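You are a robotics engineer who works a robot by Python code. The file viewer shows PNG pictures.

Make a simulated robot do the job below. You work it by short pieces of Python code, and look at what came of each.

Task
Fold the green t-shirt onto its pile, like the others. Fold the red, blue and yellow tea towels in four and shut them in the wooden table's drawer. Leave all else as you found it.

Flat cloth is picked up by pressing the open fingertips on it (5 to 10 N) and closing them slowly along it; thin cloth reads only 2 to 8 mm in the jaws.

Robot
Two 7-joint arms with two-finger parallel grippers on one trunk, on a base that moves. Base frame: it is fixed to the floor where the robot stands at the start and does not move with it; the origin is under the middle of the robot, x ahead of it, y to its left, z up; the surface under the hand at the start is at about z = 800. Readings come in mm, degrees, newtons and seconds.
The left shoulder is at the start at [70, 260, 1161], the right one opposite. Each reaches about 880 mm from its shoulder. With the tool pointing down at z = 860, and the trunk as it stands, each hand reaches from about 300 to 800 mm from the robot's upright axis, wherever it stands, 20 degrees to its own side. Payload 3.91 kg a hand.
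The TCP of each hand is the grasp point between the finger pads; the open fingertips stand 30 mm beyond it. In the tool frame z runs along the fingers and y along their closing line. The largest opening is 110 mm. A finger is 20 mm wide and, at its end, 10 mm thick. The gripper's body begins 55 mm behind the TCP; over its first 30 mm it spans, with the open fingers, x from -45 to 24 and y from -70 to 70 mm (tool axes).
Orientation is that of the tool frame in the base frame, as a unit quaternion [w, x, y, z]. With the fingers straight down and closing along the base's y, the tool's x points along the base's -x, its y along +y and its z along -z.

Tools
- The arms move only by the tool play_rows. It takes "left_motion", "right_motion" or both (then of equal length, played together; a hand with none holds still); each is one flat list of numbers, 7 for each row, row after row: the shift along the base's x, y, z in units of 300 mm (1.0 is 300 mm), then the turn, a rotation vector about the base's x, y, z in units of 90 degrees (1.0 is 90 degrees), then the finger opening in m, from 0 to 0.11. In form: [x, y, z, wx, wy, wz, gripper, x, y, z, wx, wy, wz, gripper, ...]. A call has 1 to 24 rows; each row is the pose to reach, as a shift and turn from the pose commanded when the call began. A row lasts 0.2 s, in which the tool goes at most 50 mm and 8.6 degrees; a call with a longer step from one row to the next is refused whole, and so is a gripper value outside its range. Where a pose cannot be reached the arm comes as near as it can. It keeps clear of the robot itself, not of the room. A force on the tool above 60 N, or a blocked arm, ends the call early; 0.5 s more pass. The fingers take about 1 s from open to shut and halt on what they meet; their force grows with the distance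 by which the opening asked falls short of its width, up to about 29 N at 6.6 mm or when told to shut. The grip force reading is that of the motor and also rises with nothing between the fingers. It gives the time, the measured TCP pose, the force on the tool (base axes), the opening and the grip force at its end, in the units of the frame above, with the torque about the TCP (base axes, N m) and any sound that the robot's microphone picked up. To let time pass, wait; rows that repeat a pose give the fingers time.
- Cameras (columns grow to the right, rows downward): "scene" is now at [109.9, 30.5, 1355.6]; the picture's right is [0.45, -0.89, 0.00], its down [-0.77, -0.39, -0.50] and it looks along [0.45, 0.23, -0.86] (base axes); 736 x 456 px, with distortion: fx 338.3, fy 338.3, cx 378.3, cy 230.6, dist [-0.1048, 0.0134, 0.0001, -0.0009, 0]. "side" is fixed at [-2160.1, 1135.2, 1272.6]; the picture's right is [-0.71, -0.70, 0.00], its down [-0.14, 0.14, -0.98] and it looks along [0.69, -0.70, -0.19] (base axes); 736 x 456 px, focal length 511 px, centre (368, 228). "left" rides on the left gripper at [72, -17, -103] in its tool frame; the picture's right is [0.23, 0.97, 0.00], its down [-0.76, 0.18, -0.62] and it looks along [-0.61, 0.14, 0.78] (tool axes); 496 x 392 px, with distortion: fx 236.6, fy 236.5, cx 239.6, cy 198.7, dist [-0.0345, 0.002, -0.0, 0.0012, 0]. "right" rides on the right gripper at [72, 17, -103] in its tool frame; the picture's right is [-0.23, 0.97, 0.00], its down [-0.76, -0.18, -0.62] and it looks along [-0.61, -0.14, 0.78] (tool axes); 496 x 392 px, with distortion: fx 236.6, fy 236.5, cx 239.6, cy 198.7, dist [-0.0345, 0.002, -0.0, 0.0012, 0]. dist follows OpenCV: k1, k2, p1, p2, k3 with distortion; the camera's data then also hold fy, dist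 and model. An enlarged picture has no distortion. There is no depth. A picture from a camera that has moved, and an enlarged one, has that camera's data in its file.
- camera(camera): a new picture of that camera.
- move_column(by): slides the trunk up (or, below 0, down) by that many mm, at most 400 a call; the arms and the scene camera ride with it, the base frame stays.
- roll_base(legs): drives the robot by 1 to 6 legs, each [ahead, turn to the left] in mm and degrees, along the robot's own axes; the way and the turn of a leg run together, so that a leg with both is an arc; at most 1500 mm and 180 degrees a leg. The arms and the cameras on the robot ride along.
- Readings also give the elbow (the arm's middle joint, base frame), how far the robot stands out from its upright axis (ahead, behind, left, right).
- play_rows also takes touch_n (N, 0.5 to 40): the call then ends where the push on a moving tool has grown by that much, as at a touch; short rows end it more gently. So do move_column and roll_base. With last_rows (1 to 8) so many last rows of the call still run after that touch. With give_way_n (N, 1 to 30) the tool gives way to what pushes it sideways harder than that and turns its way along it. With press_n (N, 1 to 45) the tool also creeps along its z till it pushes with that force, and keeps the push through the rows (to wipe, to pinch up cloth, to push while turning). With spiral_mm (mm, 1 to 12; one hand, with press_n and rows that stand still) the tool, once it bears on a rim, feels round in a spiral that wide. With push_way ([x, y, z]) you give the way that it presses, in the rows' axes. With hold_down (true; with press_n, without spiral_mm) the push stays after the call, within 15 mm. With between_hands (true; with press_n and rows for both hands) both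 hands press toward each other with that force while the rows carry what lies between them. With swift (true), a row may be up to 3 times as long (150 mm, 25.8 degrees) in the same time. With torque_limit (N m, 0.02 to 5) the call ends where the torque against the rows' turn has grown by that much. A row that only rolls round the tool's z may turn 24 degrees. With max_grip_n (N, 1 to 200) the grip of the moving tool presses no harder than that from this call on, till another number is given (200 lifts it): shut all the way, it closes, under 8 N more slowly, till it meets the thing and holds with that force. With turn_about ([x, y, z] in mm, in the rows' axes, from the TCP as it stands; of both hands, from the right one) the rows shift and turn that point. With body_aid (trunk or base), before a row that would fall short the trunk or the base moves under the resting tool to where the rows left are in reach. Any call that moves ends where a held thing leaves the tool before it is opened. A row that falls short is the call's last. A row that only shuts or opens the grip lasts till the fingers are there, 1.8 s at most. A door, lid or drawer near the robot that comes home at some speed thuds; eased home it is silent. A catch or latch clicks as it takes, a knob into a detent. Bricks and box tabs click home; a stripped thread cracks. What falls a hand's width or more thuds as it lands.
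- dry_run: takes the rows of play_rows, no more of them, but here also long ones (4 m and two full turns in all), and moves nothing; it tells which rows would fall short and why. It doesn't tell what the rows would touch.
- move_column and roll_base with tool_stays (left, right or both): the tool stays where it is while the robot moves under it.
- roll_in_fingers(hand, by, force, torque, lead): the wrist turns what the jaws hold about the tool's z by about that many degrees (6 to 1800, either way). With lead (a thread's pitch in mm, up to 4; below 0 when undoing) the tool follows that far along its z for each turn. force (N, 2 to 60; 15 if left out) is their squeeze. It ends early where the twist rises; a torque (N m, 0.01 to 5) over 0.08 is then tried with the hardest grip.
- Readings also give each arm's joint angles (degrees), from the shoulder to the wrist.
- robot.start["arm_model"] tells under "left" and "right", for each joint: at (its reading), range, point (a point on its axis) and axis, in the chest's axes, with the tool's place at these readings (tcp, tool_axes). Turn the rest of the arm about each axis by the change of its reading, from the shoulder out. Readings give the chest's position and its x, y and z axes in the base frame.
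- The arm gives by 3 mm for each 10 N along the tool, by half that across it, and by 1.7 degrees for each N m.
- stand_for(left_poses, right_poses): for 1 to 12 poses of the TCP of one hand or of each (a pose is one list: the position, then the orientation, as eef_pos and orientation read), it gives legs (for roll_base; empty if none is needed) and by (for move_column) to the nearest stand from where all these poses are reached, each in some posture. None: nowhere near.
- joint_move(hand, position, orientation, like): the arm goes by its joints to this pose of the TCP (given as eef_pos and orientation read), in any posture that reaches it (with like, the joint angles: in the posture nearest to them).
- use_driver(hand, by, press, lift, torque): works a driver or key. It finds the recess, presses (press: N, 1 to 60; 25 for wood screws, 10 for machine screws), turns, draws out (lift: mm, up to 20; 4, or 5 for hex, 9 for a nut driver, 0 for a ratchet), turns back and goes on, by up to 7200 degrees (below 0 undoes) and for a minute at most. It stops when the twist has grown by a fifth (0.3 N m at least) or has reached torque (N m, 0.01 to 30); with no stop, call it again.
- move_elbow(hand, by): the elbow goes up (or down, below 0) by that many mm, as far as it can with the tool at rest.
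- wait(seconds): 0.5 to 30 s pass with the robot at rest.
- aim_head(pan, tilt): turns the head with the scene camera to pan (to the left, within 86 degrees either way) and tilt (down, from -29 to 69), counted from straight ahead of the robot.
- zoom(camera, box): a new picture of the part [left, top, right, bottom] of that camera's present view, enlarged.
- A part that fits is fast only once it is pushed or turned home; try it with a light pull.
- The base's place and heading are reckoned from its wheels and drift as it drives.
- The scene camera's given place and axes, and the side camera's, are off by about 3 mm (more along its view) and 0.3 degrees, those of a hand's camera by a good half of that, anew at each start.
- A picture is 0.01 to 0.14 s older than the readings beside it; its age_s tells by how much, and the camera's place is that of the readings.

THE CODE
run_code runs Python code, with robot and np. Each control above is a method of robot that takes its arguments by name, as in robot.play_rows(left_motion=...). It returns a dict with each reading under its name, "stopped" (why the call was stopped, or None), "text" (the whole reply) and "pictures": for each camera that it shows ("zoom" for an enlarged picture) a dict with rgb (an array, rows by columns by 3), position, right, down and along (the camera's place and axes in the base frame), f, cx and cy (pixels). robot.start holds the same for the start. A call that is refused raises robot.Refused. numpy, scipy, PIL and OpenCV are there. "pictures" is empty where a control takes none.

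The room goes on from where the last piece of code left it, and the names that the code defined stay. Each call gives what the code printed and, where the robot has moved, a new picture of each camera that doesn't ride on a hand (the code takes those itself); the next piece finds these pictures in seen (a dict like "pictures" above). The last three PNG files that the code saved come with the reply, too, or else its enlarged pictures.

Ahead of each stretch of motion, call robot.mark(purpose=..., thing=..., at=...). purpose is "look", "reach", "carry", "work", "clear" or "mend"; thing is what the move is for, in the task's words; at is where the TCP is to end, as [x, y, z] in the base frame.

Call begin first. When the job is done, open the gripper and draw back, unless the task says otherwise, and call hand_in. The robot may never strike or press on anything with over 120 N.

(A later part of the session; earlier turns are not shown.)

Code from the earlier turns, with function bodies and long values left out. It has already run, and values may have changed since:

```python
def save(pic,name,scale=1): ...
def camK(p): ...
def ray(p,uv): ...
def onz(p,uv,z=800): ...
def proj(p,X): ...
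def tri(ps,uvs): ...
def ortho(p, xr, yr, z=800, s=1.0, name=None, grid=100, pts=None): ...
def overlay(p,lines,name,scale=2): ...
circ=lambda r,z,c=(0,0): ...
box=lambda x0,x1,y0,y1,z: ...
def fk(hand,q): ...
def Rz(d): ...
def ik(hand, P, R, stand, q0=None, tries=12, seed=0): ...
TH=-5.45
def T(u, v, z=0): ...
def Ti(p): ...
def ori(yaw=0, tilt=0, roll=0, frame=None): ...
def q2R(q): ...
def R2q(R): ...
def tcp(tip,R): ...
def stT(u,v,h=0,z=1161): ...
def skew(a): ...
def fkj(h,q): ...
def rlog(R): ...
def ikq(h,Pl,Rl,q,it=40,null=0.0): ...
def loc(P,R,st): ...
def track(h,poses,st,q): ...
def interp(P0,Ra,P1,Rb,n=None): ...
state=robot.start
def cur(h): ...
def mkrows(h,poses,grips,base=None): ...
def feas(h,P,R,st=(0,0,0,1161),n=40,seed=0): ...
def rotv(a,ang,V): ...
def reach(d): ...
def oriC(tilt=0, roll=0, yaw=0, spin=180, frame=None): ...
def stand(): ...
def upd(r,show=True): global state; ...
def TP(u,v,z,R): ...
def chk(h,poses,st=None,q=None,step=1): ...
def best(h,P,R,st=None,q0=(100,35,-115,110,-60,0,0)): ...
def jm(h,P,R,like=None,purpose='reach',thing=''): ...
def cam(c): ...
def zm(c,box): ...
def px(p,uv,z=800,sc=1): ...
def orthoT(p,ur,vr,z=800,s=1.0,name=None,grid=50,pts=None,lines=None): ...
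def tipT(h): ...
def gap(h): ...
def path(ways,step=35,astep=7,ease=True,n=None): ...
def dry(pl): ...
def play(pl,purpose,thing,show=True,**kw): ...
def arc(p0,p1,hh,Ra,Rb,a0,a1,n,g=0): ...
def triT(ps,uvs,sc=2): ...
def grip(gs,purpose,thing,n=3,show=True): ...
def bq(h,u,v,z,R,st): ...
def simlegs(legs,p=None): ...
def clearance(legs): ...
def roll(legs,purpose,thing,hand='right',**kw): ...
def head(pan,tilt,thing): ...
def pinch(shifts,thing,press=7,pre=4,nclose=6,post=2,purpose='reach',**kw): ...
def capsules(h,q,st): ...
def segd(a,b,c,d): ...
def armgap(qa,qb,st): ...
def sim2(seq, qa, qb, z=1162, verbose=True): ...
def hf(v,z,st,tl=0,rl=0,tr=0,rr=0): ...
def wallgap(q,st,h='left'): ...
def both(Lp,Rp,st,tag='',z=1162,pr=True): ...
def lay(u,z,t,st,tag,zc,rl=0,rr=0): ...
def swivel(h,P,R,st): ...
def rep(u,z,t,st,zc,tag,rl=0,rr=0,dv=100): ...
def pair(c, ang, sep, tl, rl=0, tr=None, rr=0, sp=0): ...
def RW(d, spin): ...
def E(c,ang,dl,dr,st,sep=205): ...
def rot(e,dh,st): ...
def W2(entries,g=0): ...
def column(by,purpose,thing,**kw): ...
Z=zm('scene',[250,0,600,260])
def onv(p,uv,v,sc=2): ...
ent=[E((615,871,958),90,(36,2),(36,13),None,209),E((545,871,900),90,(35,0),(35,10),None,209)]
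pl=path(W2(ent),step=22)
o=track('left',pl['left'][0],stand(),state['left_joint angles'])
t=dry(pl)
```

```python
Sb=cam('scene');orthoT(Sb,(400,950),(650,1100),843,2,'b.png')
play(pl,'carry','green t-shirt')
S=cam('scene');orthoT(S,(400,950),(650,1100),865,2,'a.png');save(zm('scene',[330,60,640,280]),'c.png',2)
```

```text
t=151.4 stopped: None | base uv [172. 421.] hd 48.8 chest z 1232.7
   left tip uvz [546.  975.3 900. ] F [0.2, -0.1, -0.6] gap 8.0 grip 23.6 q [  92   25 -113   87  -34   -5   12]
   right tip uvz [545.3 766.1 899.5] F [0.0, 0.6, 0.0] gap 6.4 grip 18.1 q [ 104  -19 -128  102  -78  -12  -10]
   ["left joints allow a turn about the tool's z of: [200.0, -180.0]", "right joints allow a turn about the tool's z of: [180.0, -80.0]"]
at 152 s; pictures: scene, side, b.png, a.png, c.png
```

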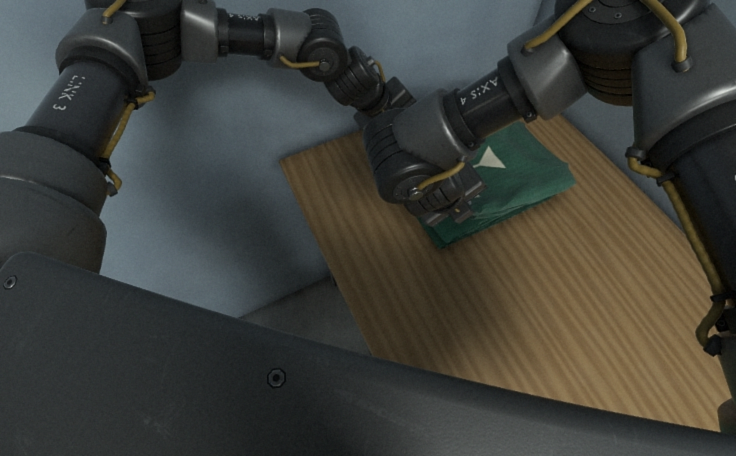

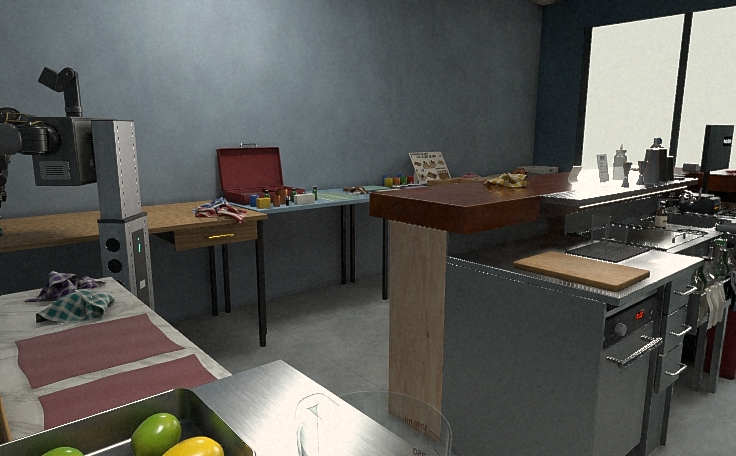

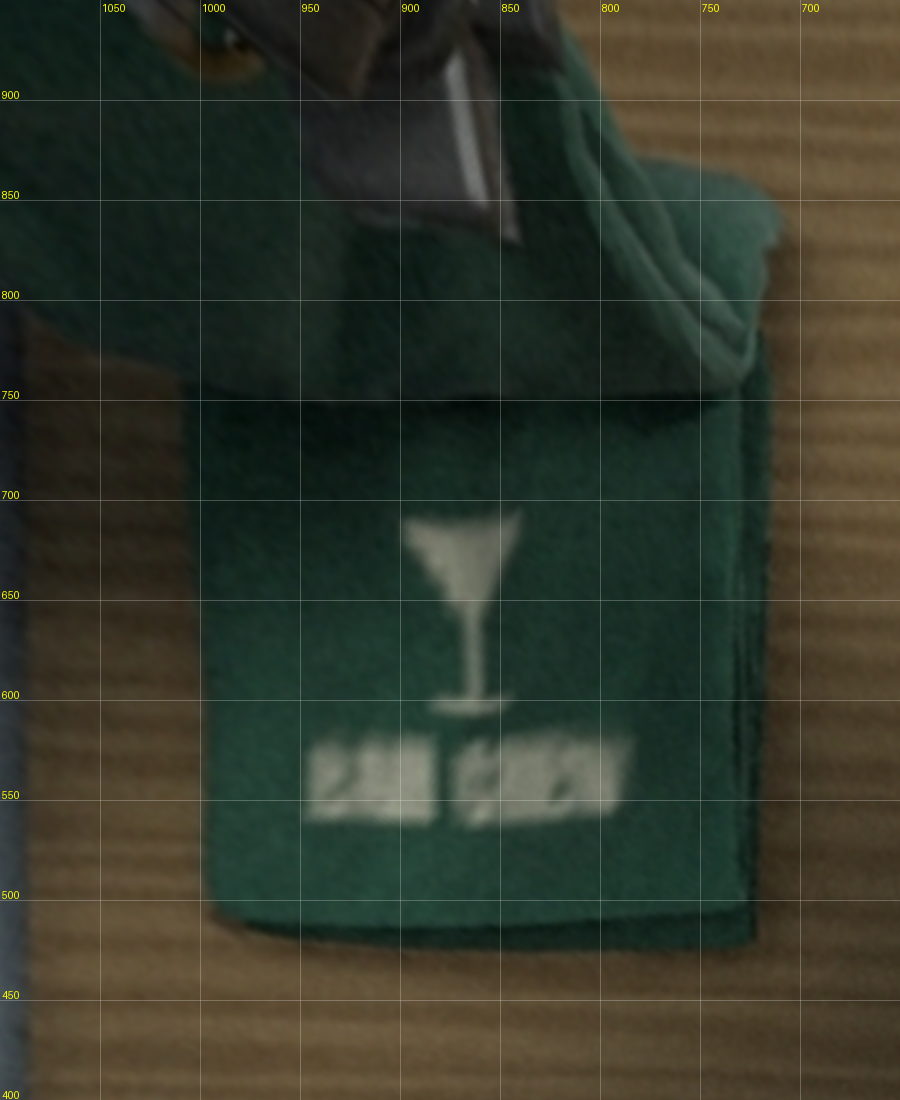

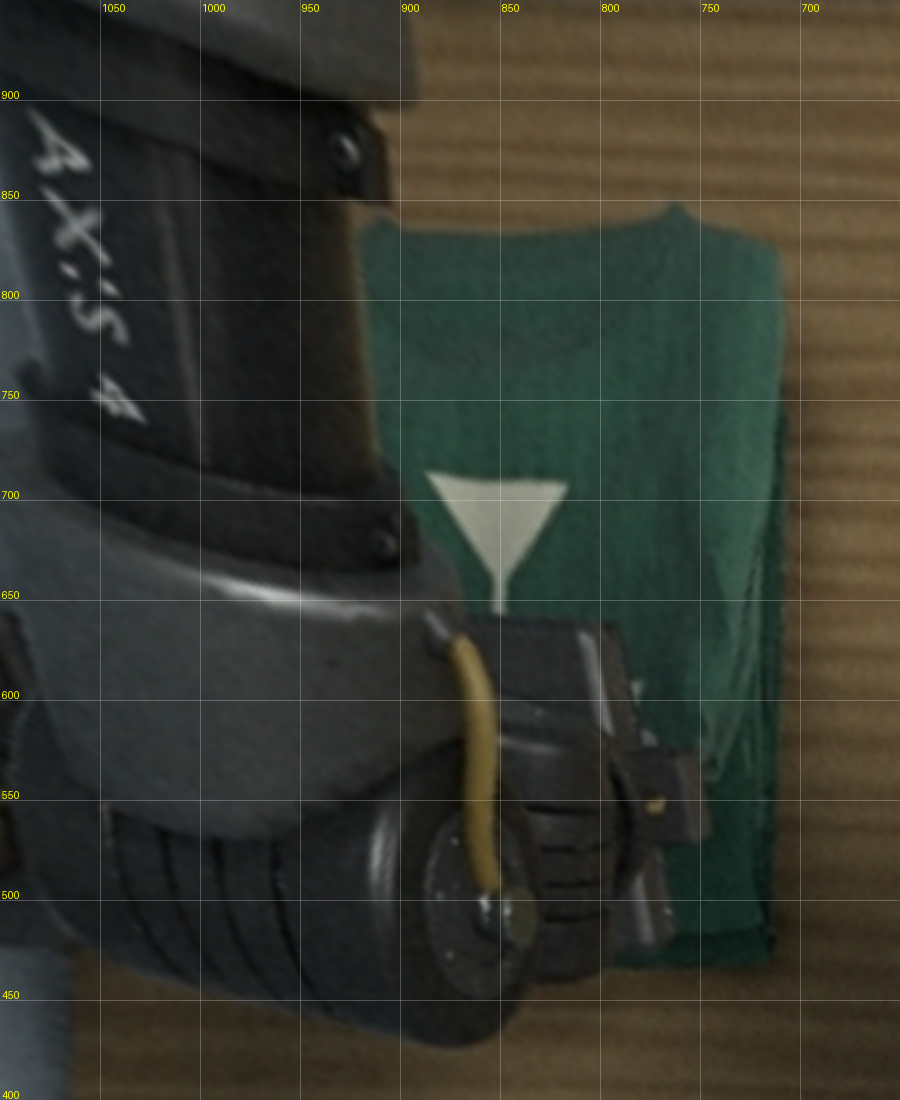

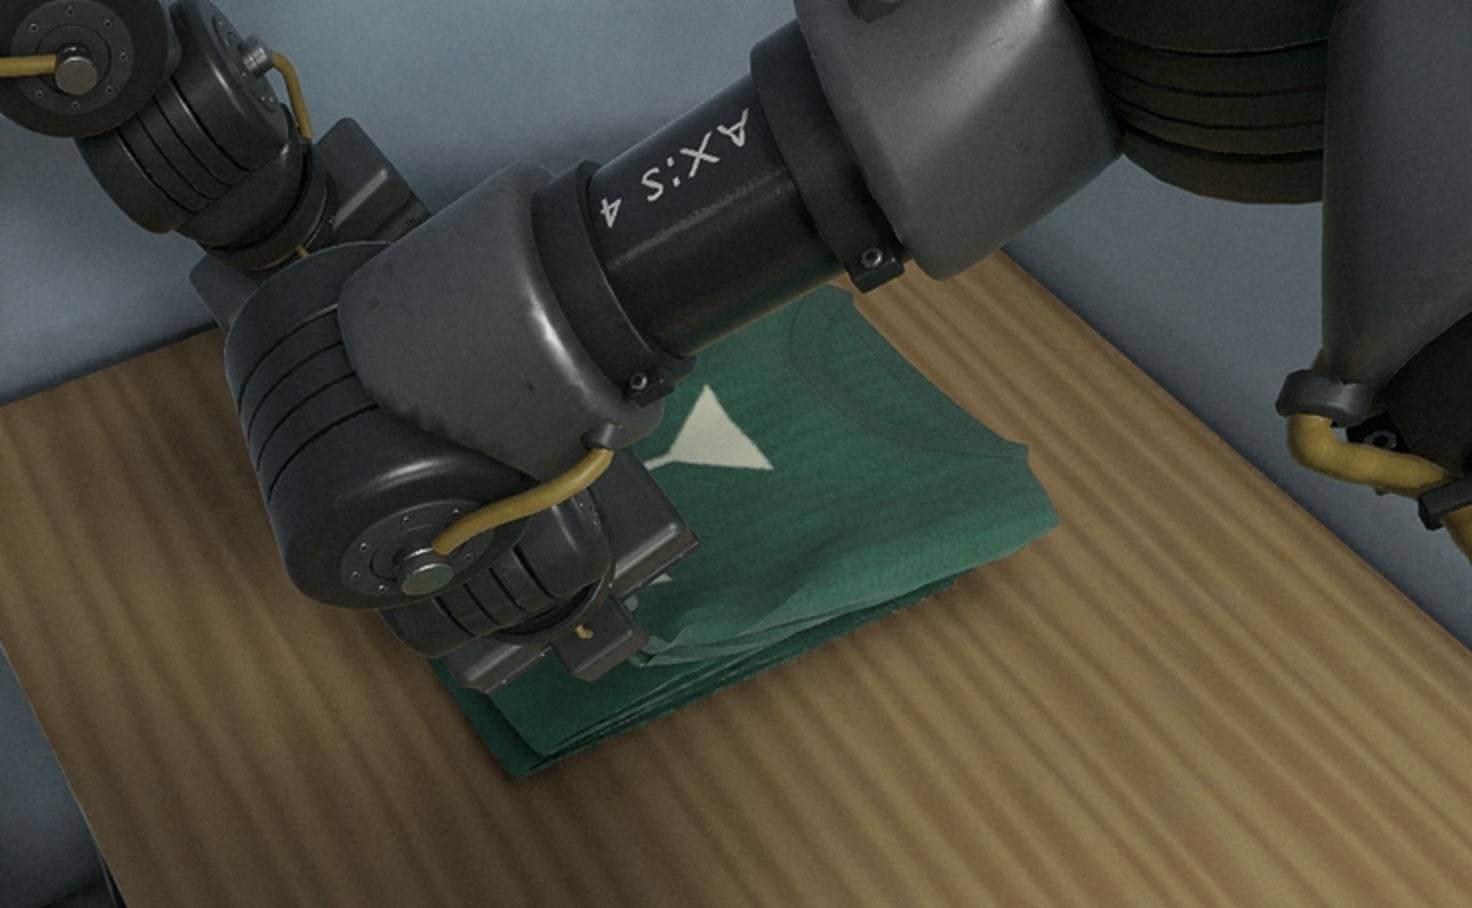

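```python
ent=[E((524,874,888),90,(35,0),(35,11),None,211),E((511,874,872),90,(36,0),(36,12),None,211)]
pl=path(W2(ent),step=10)
t=dry(pl)
if 'every row' in t: play(pl,'carry','green t-shirt')
S=cam('scene');orthoT(S,(400,950),(650,1100),865,2,'a.png');L1=cam('left');R1=cam('right');save(L1,'l.png',2);save(R1,'r.png',2)
```

```text
dry(7 rows): every row is in reach
t=156.0 stopped: None | base uv [172. 421.] hd 48.8 chest z 1232.7
   left tip uvz [510.1 979.6 871.7] F [0.1, -0.3, -0.1] gap 8.0 grip 23.7 q [  89   30 -114   91  -30   -8    9]
   right tip uvz [510.7 768.8 872.6] F [0.1, 1.0, 0.4] gap 6.4 grip 18.3 q [  98  -24 -127   99  -83  -16   -6]
   ["left joints allow a turn about the tool's z of: [190.0, -180.0]", "right joints allow a turn about the tool's z of: [170.0, -160.0]"]
at 156 s; pictures: scene, side, a.png, l.png, r.png
```

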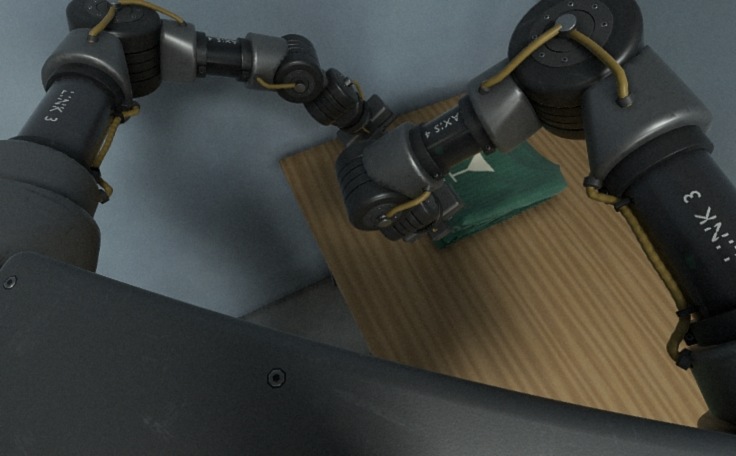

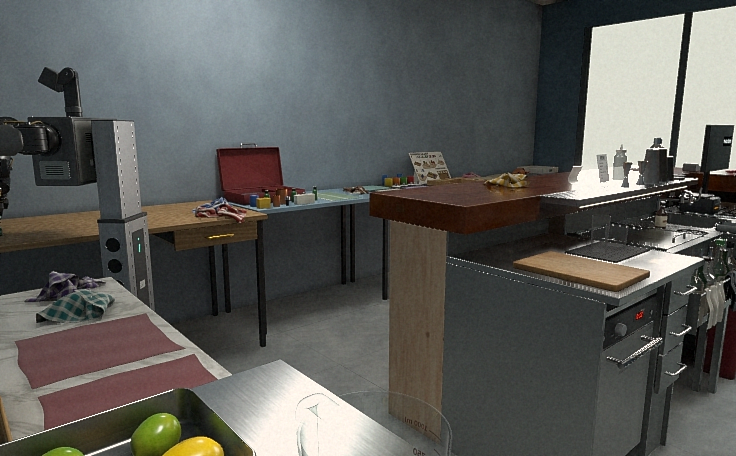

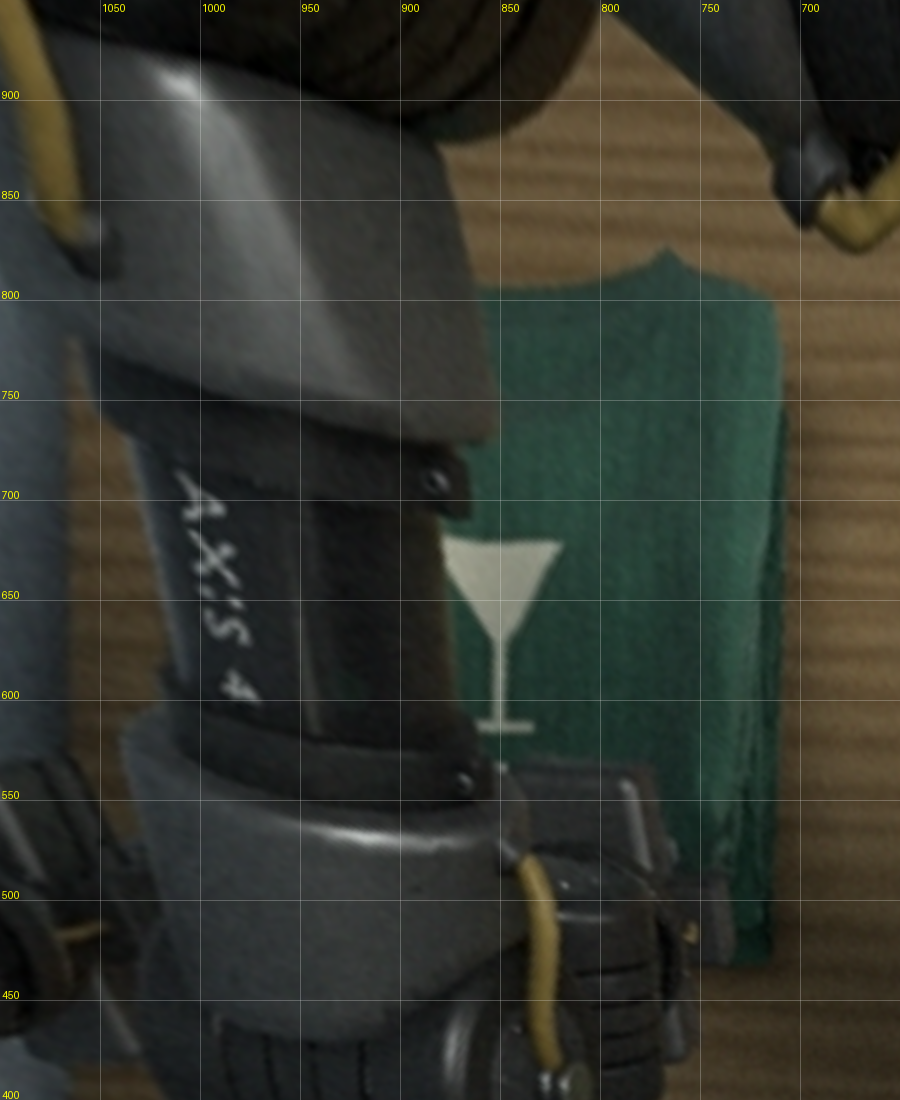

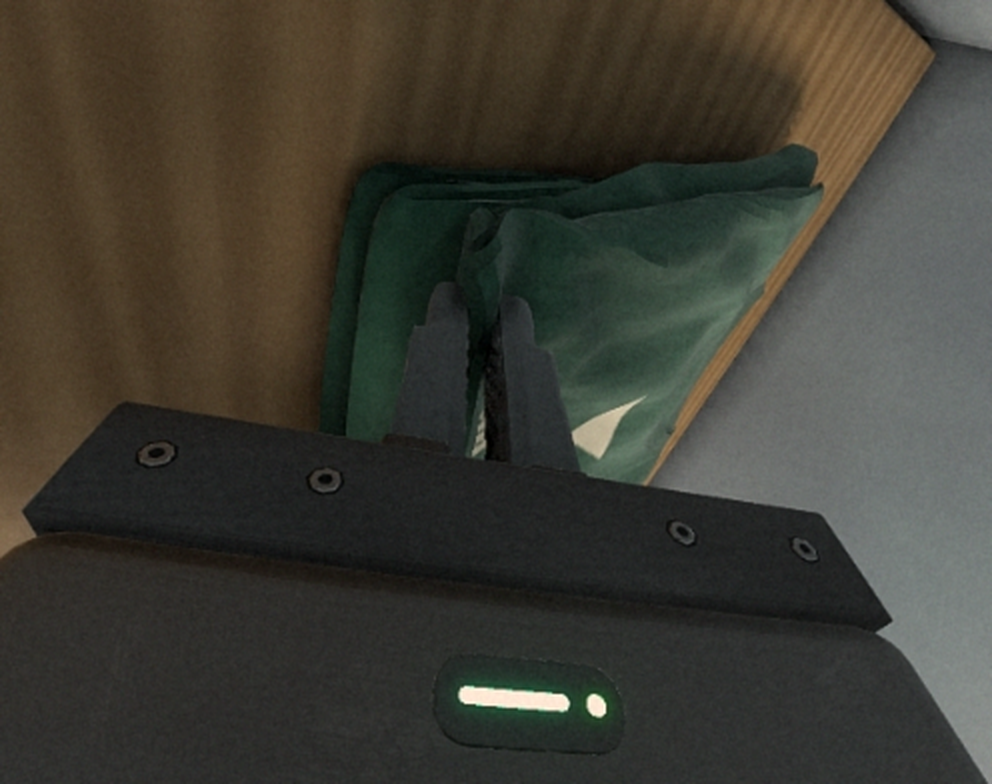

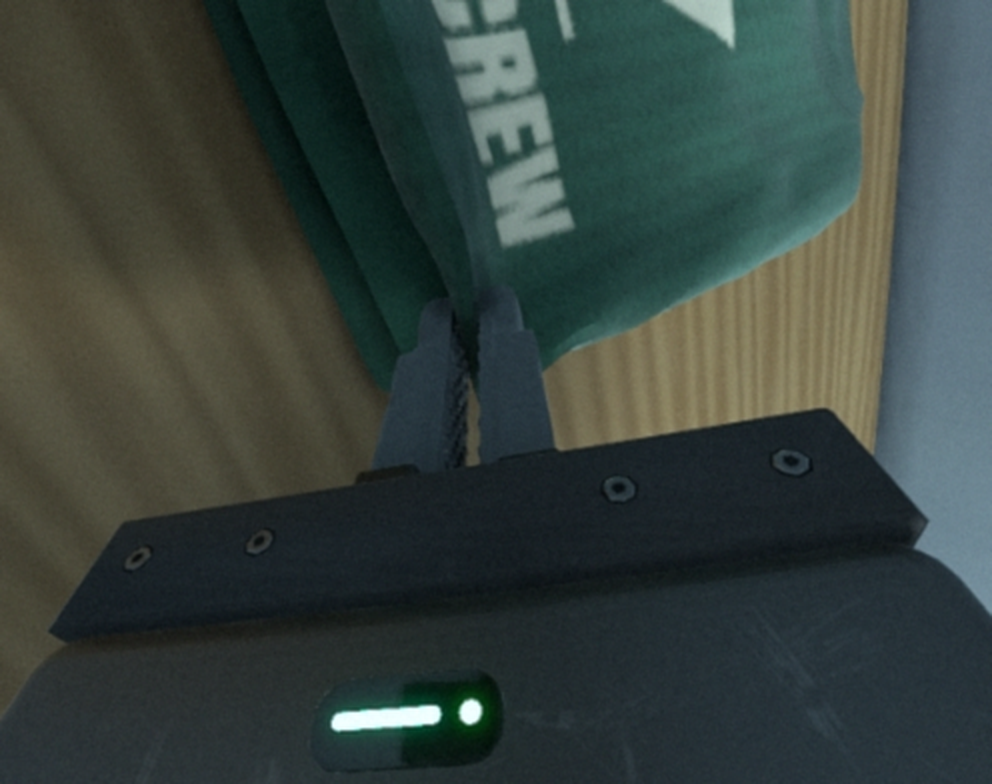

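```python
e1=E((506,874,874),90,(36,0),(35,14),None,211);e2=E((480,872,892),90,(32,2),(30,22),None,214);e3=E((470,840,960),90,(20,8),(15,25),None,230)
pl=path({'left':[(e1[0],e1[1],28),(e2[0],e2[1],34),(e3[0],e3[1],40)],'right':[(e1[2],e1[3],28),(e2[2],e2[3],34),(e3[2],e3[3],40)]},step=16)
o=track('left',pl['left'][0],stand(),state['left_joint angles']);print([wallgap(a[1],stand()) for a in o])
t=dry(pl)
if 'every row' in t: play(pl,'clear','green t-shirt')
L1=cam('left');R1=cam('right');save(L1,'l.png',2);save(R1,'r.png',2)
```

```text
[50, 51, 53, 56, 61, 66, 69, 73, 78, 80]
dry(10 rows): every row is in reach
t=158.8 stopped: None | base uv [172. 421.] hd 48.8 chest z 1231.1
   left tip uvz [469.8 955.1 960.6] F [0.3, 0.4, 0.0] gap 39.6 grip 0.1 q [ 105   24 -114  102  -56   -7   29]
   right tip uvz [470.  724.8 959.6] F [-0.3, 0.1, 0.0] gap 39.6 grip 0.0 q [ 115  -10 -117  132  -69  -24    8]
   ["left joints allow a turn about the tool's z of: [210.0, -150.0]", "right joints allow a turn about the tool's z of: [160.0, -180.0]"]
at 159 s; pictures: scene, side, l.png, r.png
```

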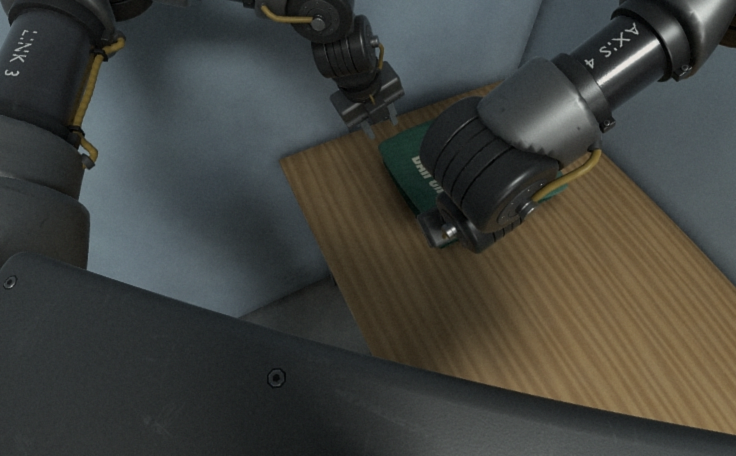

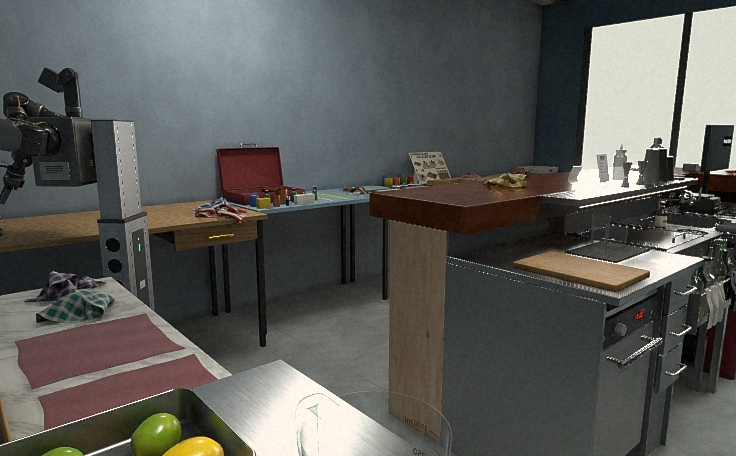

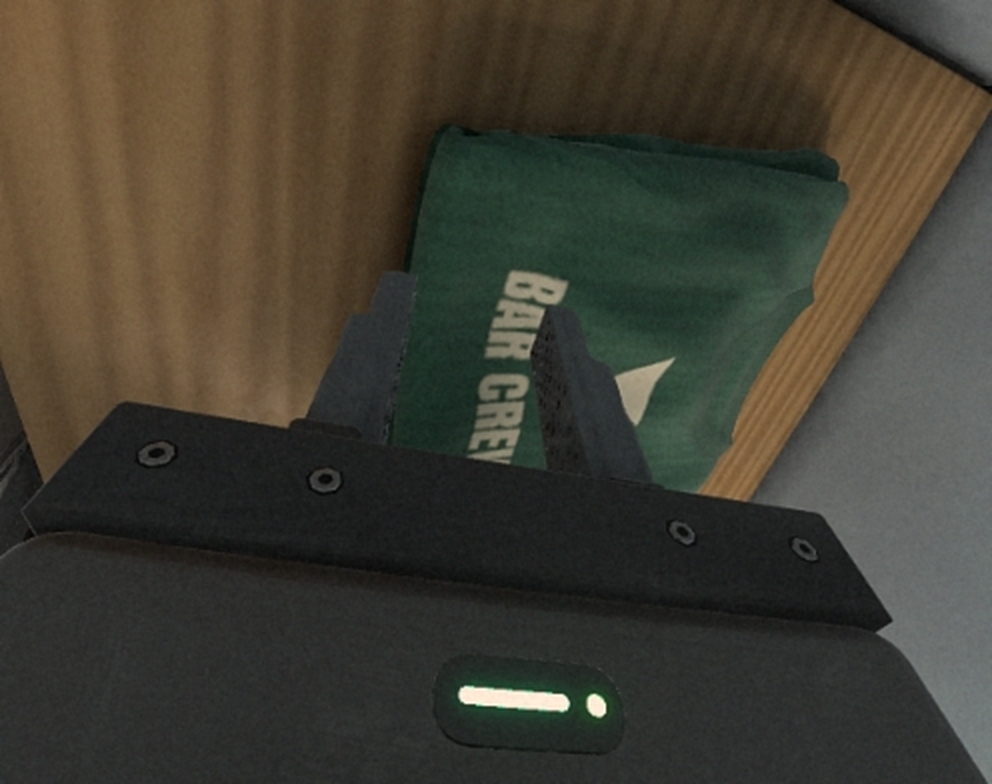

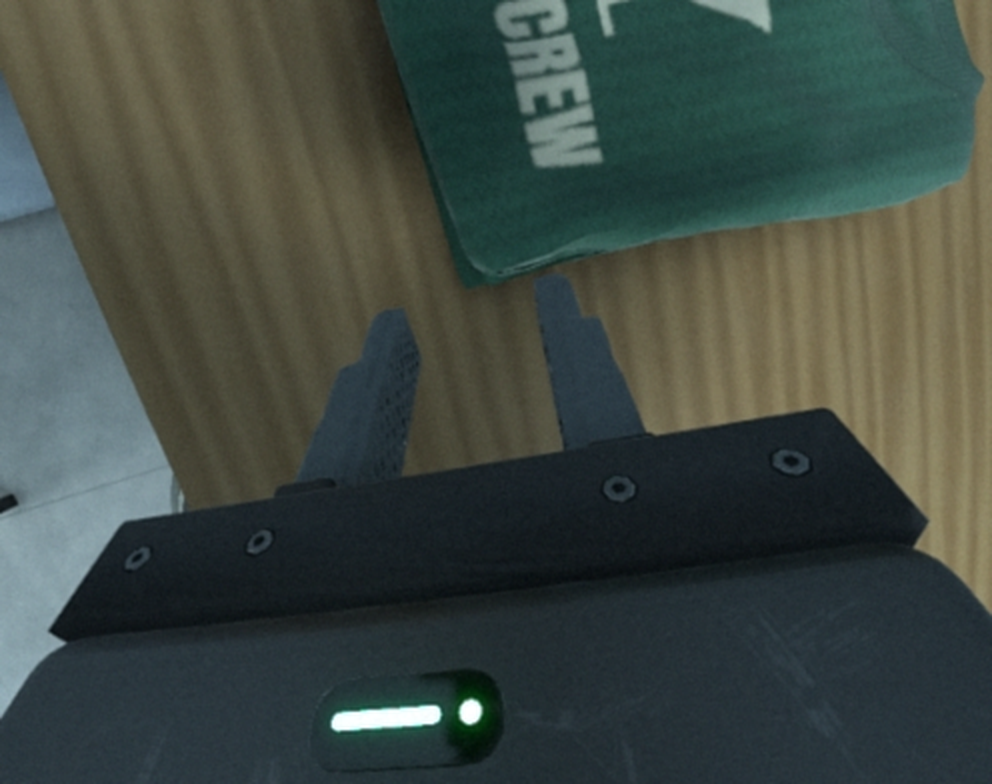

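```python
def RF(x,y,z,tl=0,spin=180,rl=0):
    # pose given in the robot's own frame -> (tip in table frame, R)
    st=stand();h=st[2]-TH;c=Ti([st[0],st[1],0])
    return c+Rz(h)@np.array([x,y,z],float),oriC(tl,rl,yaw=h,spin=spin)
pl=path({'left':[(*RF(480,200,1020,10,205),40)],'right':[(*RF(470,-220,1020,10,180),40)]},step=40)
t=dry(pl)
if 'every row' in t: play(pl,'clear','green t-shirt')
S=cam('scene');orthoT(S,(400,950),(650,1100),865,2,'a.png');Z=zm('scene',[360,90,600,260]);save(Z,'c.png',2);save(zm('side',[0,200,60,240]),'b.png',2)
```

```text
dry(9 rows): every row is in reach
t=161.1 stopped: None | base uv [172. 421.] hd 48.8 chest z 1231.6
   left tip uvz [ 338.7  914.1 1019.3] F [0.6, 0.3, -0.2] gap 39.6 grip 0.1 q [ 119   29 -115  123  -68    6   26]
   right tip uvz [ 647.9  629.7 1020.6] F [-0.2, 0.1, 0.3] gap 39.6 grip 0.0 q [ 122   30 -119  126  -65    5    2]
   ["left joints allow a turn about the tool's z of: [200.0, -140.0]", "right joints allow a turn about the tool's z of: [170.0, -170.0]"]
at 161 s; pictures: scene, side, a.png, c.png, b.png
```

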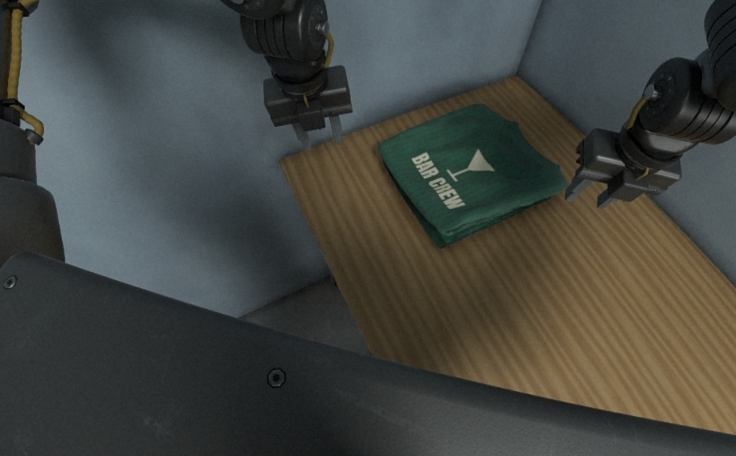

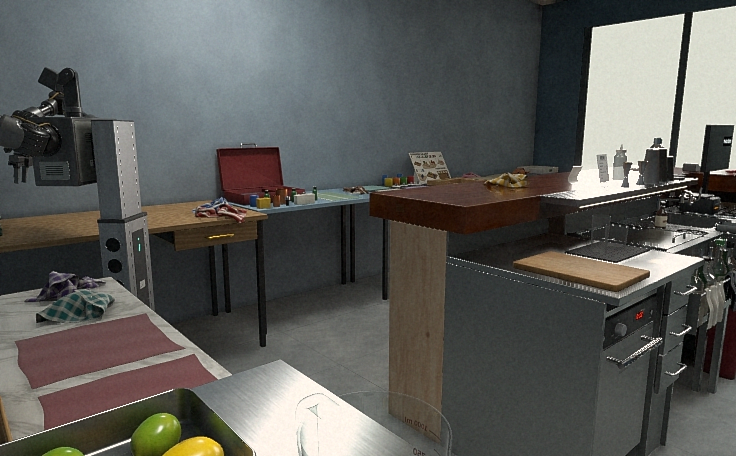

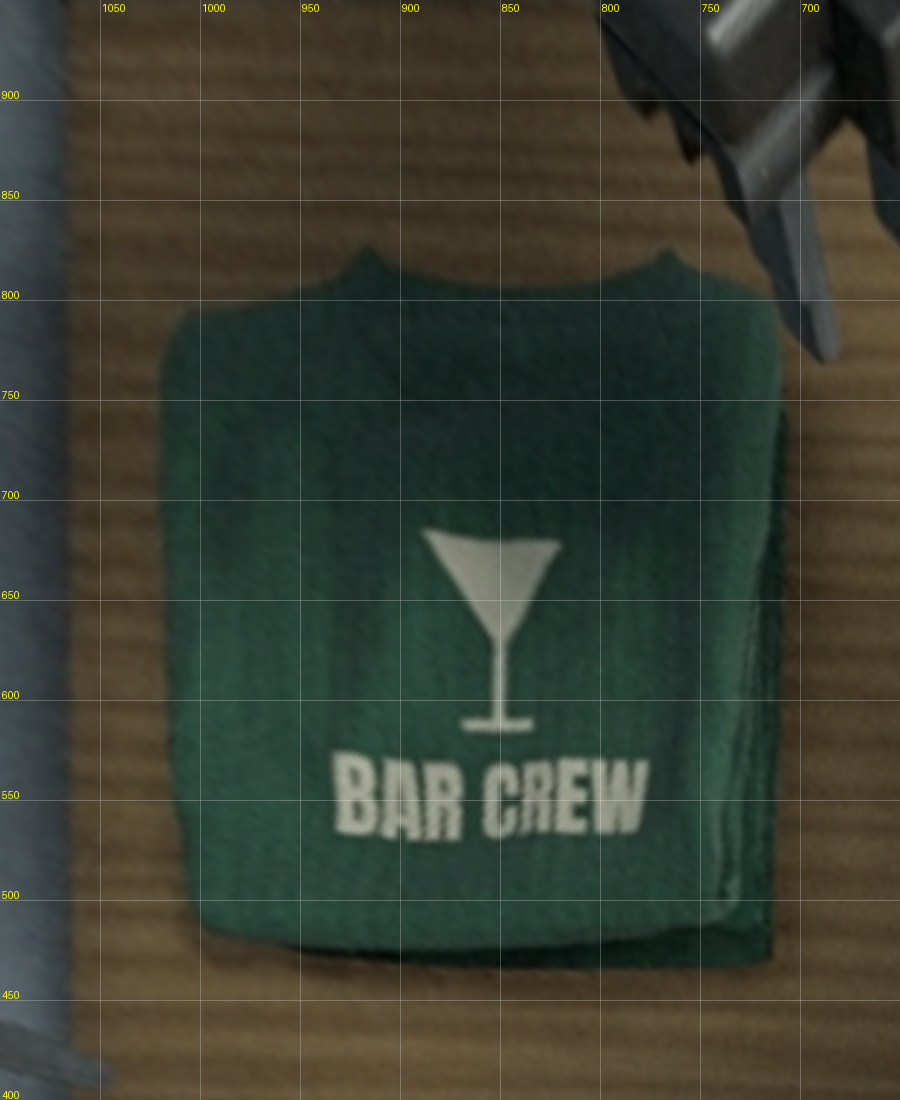

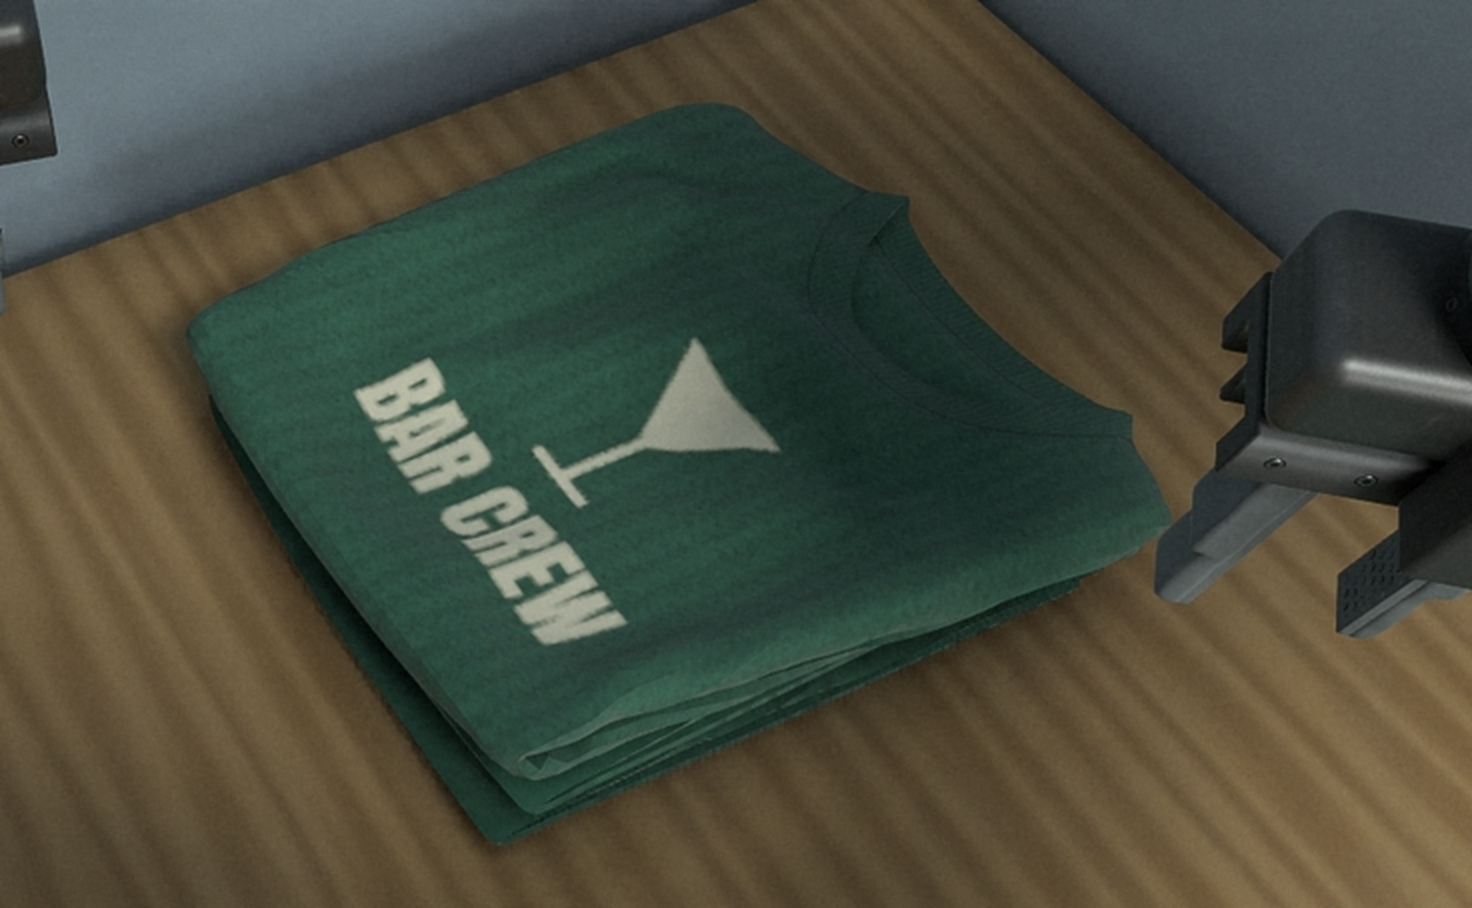

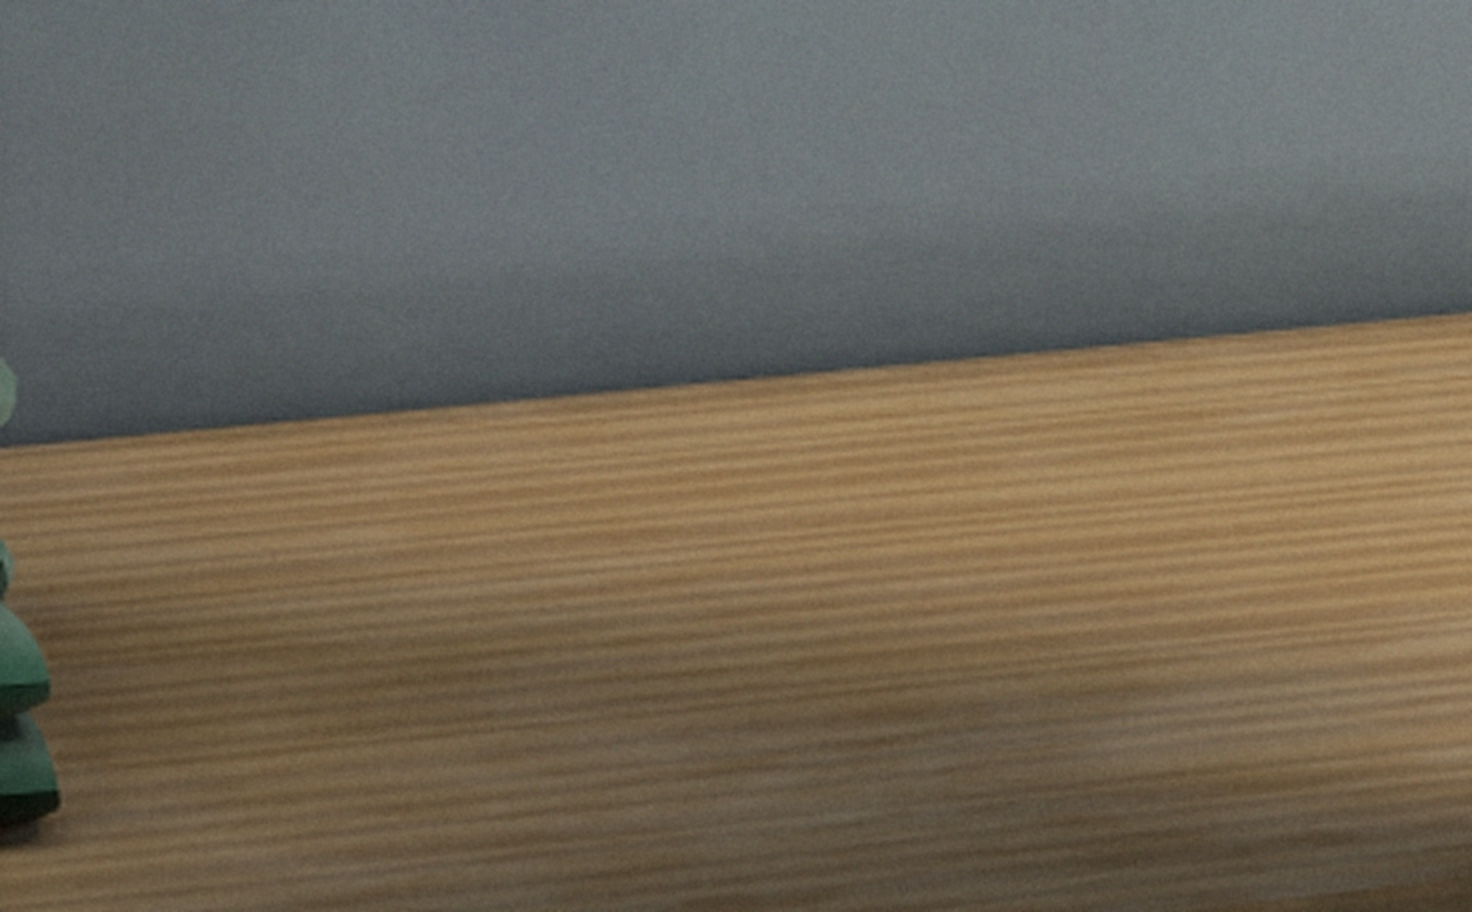

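```python
print('neck R',triT([Z,R1],[(1131,414),(984,80)]),'neck L',triT([Z,L1],[(909,198),(814,300)]))
print('glass L',triT([Z,L1],[(695,339),(675,357)]),'glass R',triT([Z,R1],[(779,451),(768,32)]))
print('B',triT([Z,L1],[(355,392),(511,271)]),'W',triT([Z,R1],[(627,626),(602,163)]))
print('far right',triT([Z,R1],[(1170,522),(965,178)]),'near right',triT([Z,R1],[(530,775),(492,275)]))
print('far left',triT([Z,L1],[(735,110),(845,185)]),'near left',triT([Z,L1],[(187,332),(442,133)]))
print(px(L1,[(825,153),(650,137),(838,175)],855,2))
```

```text
neck R (array([865.6, 781.4, 827.3]), [0.8, 0.8]) neck L (array([859.6, 936.1, 832.7]), [1.7, 1.7])
glass L (array([687. , 889.9, 859.6]), [1.9, 1.9]) glass R (array([705.6, 837. , 828.5]), [1.7, 1.7])
B (array([539.4, 939.5, 851.4]), [2.3, 2.3]) W (array([575.1, 780.7, 850.8]), [2.6, 2.6])
far right (array([823.1, 721.4, 841.6]), [0.1, 0.1]) near right (array([499. , 738.2, 857.2]), [2.3, 2.3])
far left (array([ 821.8, 1028.8,  831.5]), [2.5, 2.5]) near left (array([ 485.5, 1001.1,  857.8]), [3.3, 3.3])
[[ 743.  1040.   855. ]
 [ 598.9 1021.3  855. ]
 [ 767.1 1030.5  855. ]]
at 161 s; pictures: none, as the robot has not moved
```

```python
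print(Ti(L1['position']),Ti(R1['position']))
orthoT(L1,(400,950),(650,1100),857,2,'a.png');orthoT(R1,(400,950),(650,1100),857,2,'b.png')
L2=cam('left');R2=cam('right');save(R2,'r.png',2)
```

```text
[ 406.15791343 1008.4343555  1089.2       ] [ 448.80192242  734.14462092 1110.5       ]
at 161 s; pictures: a.png, b.png, r.png
```

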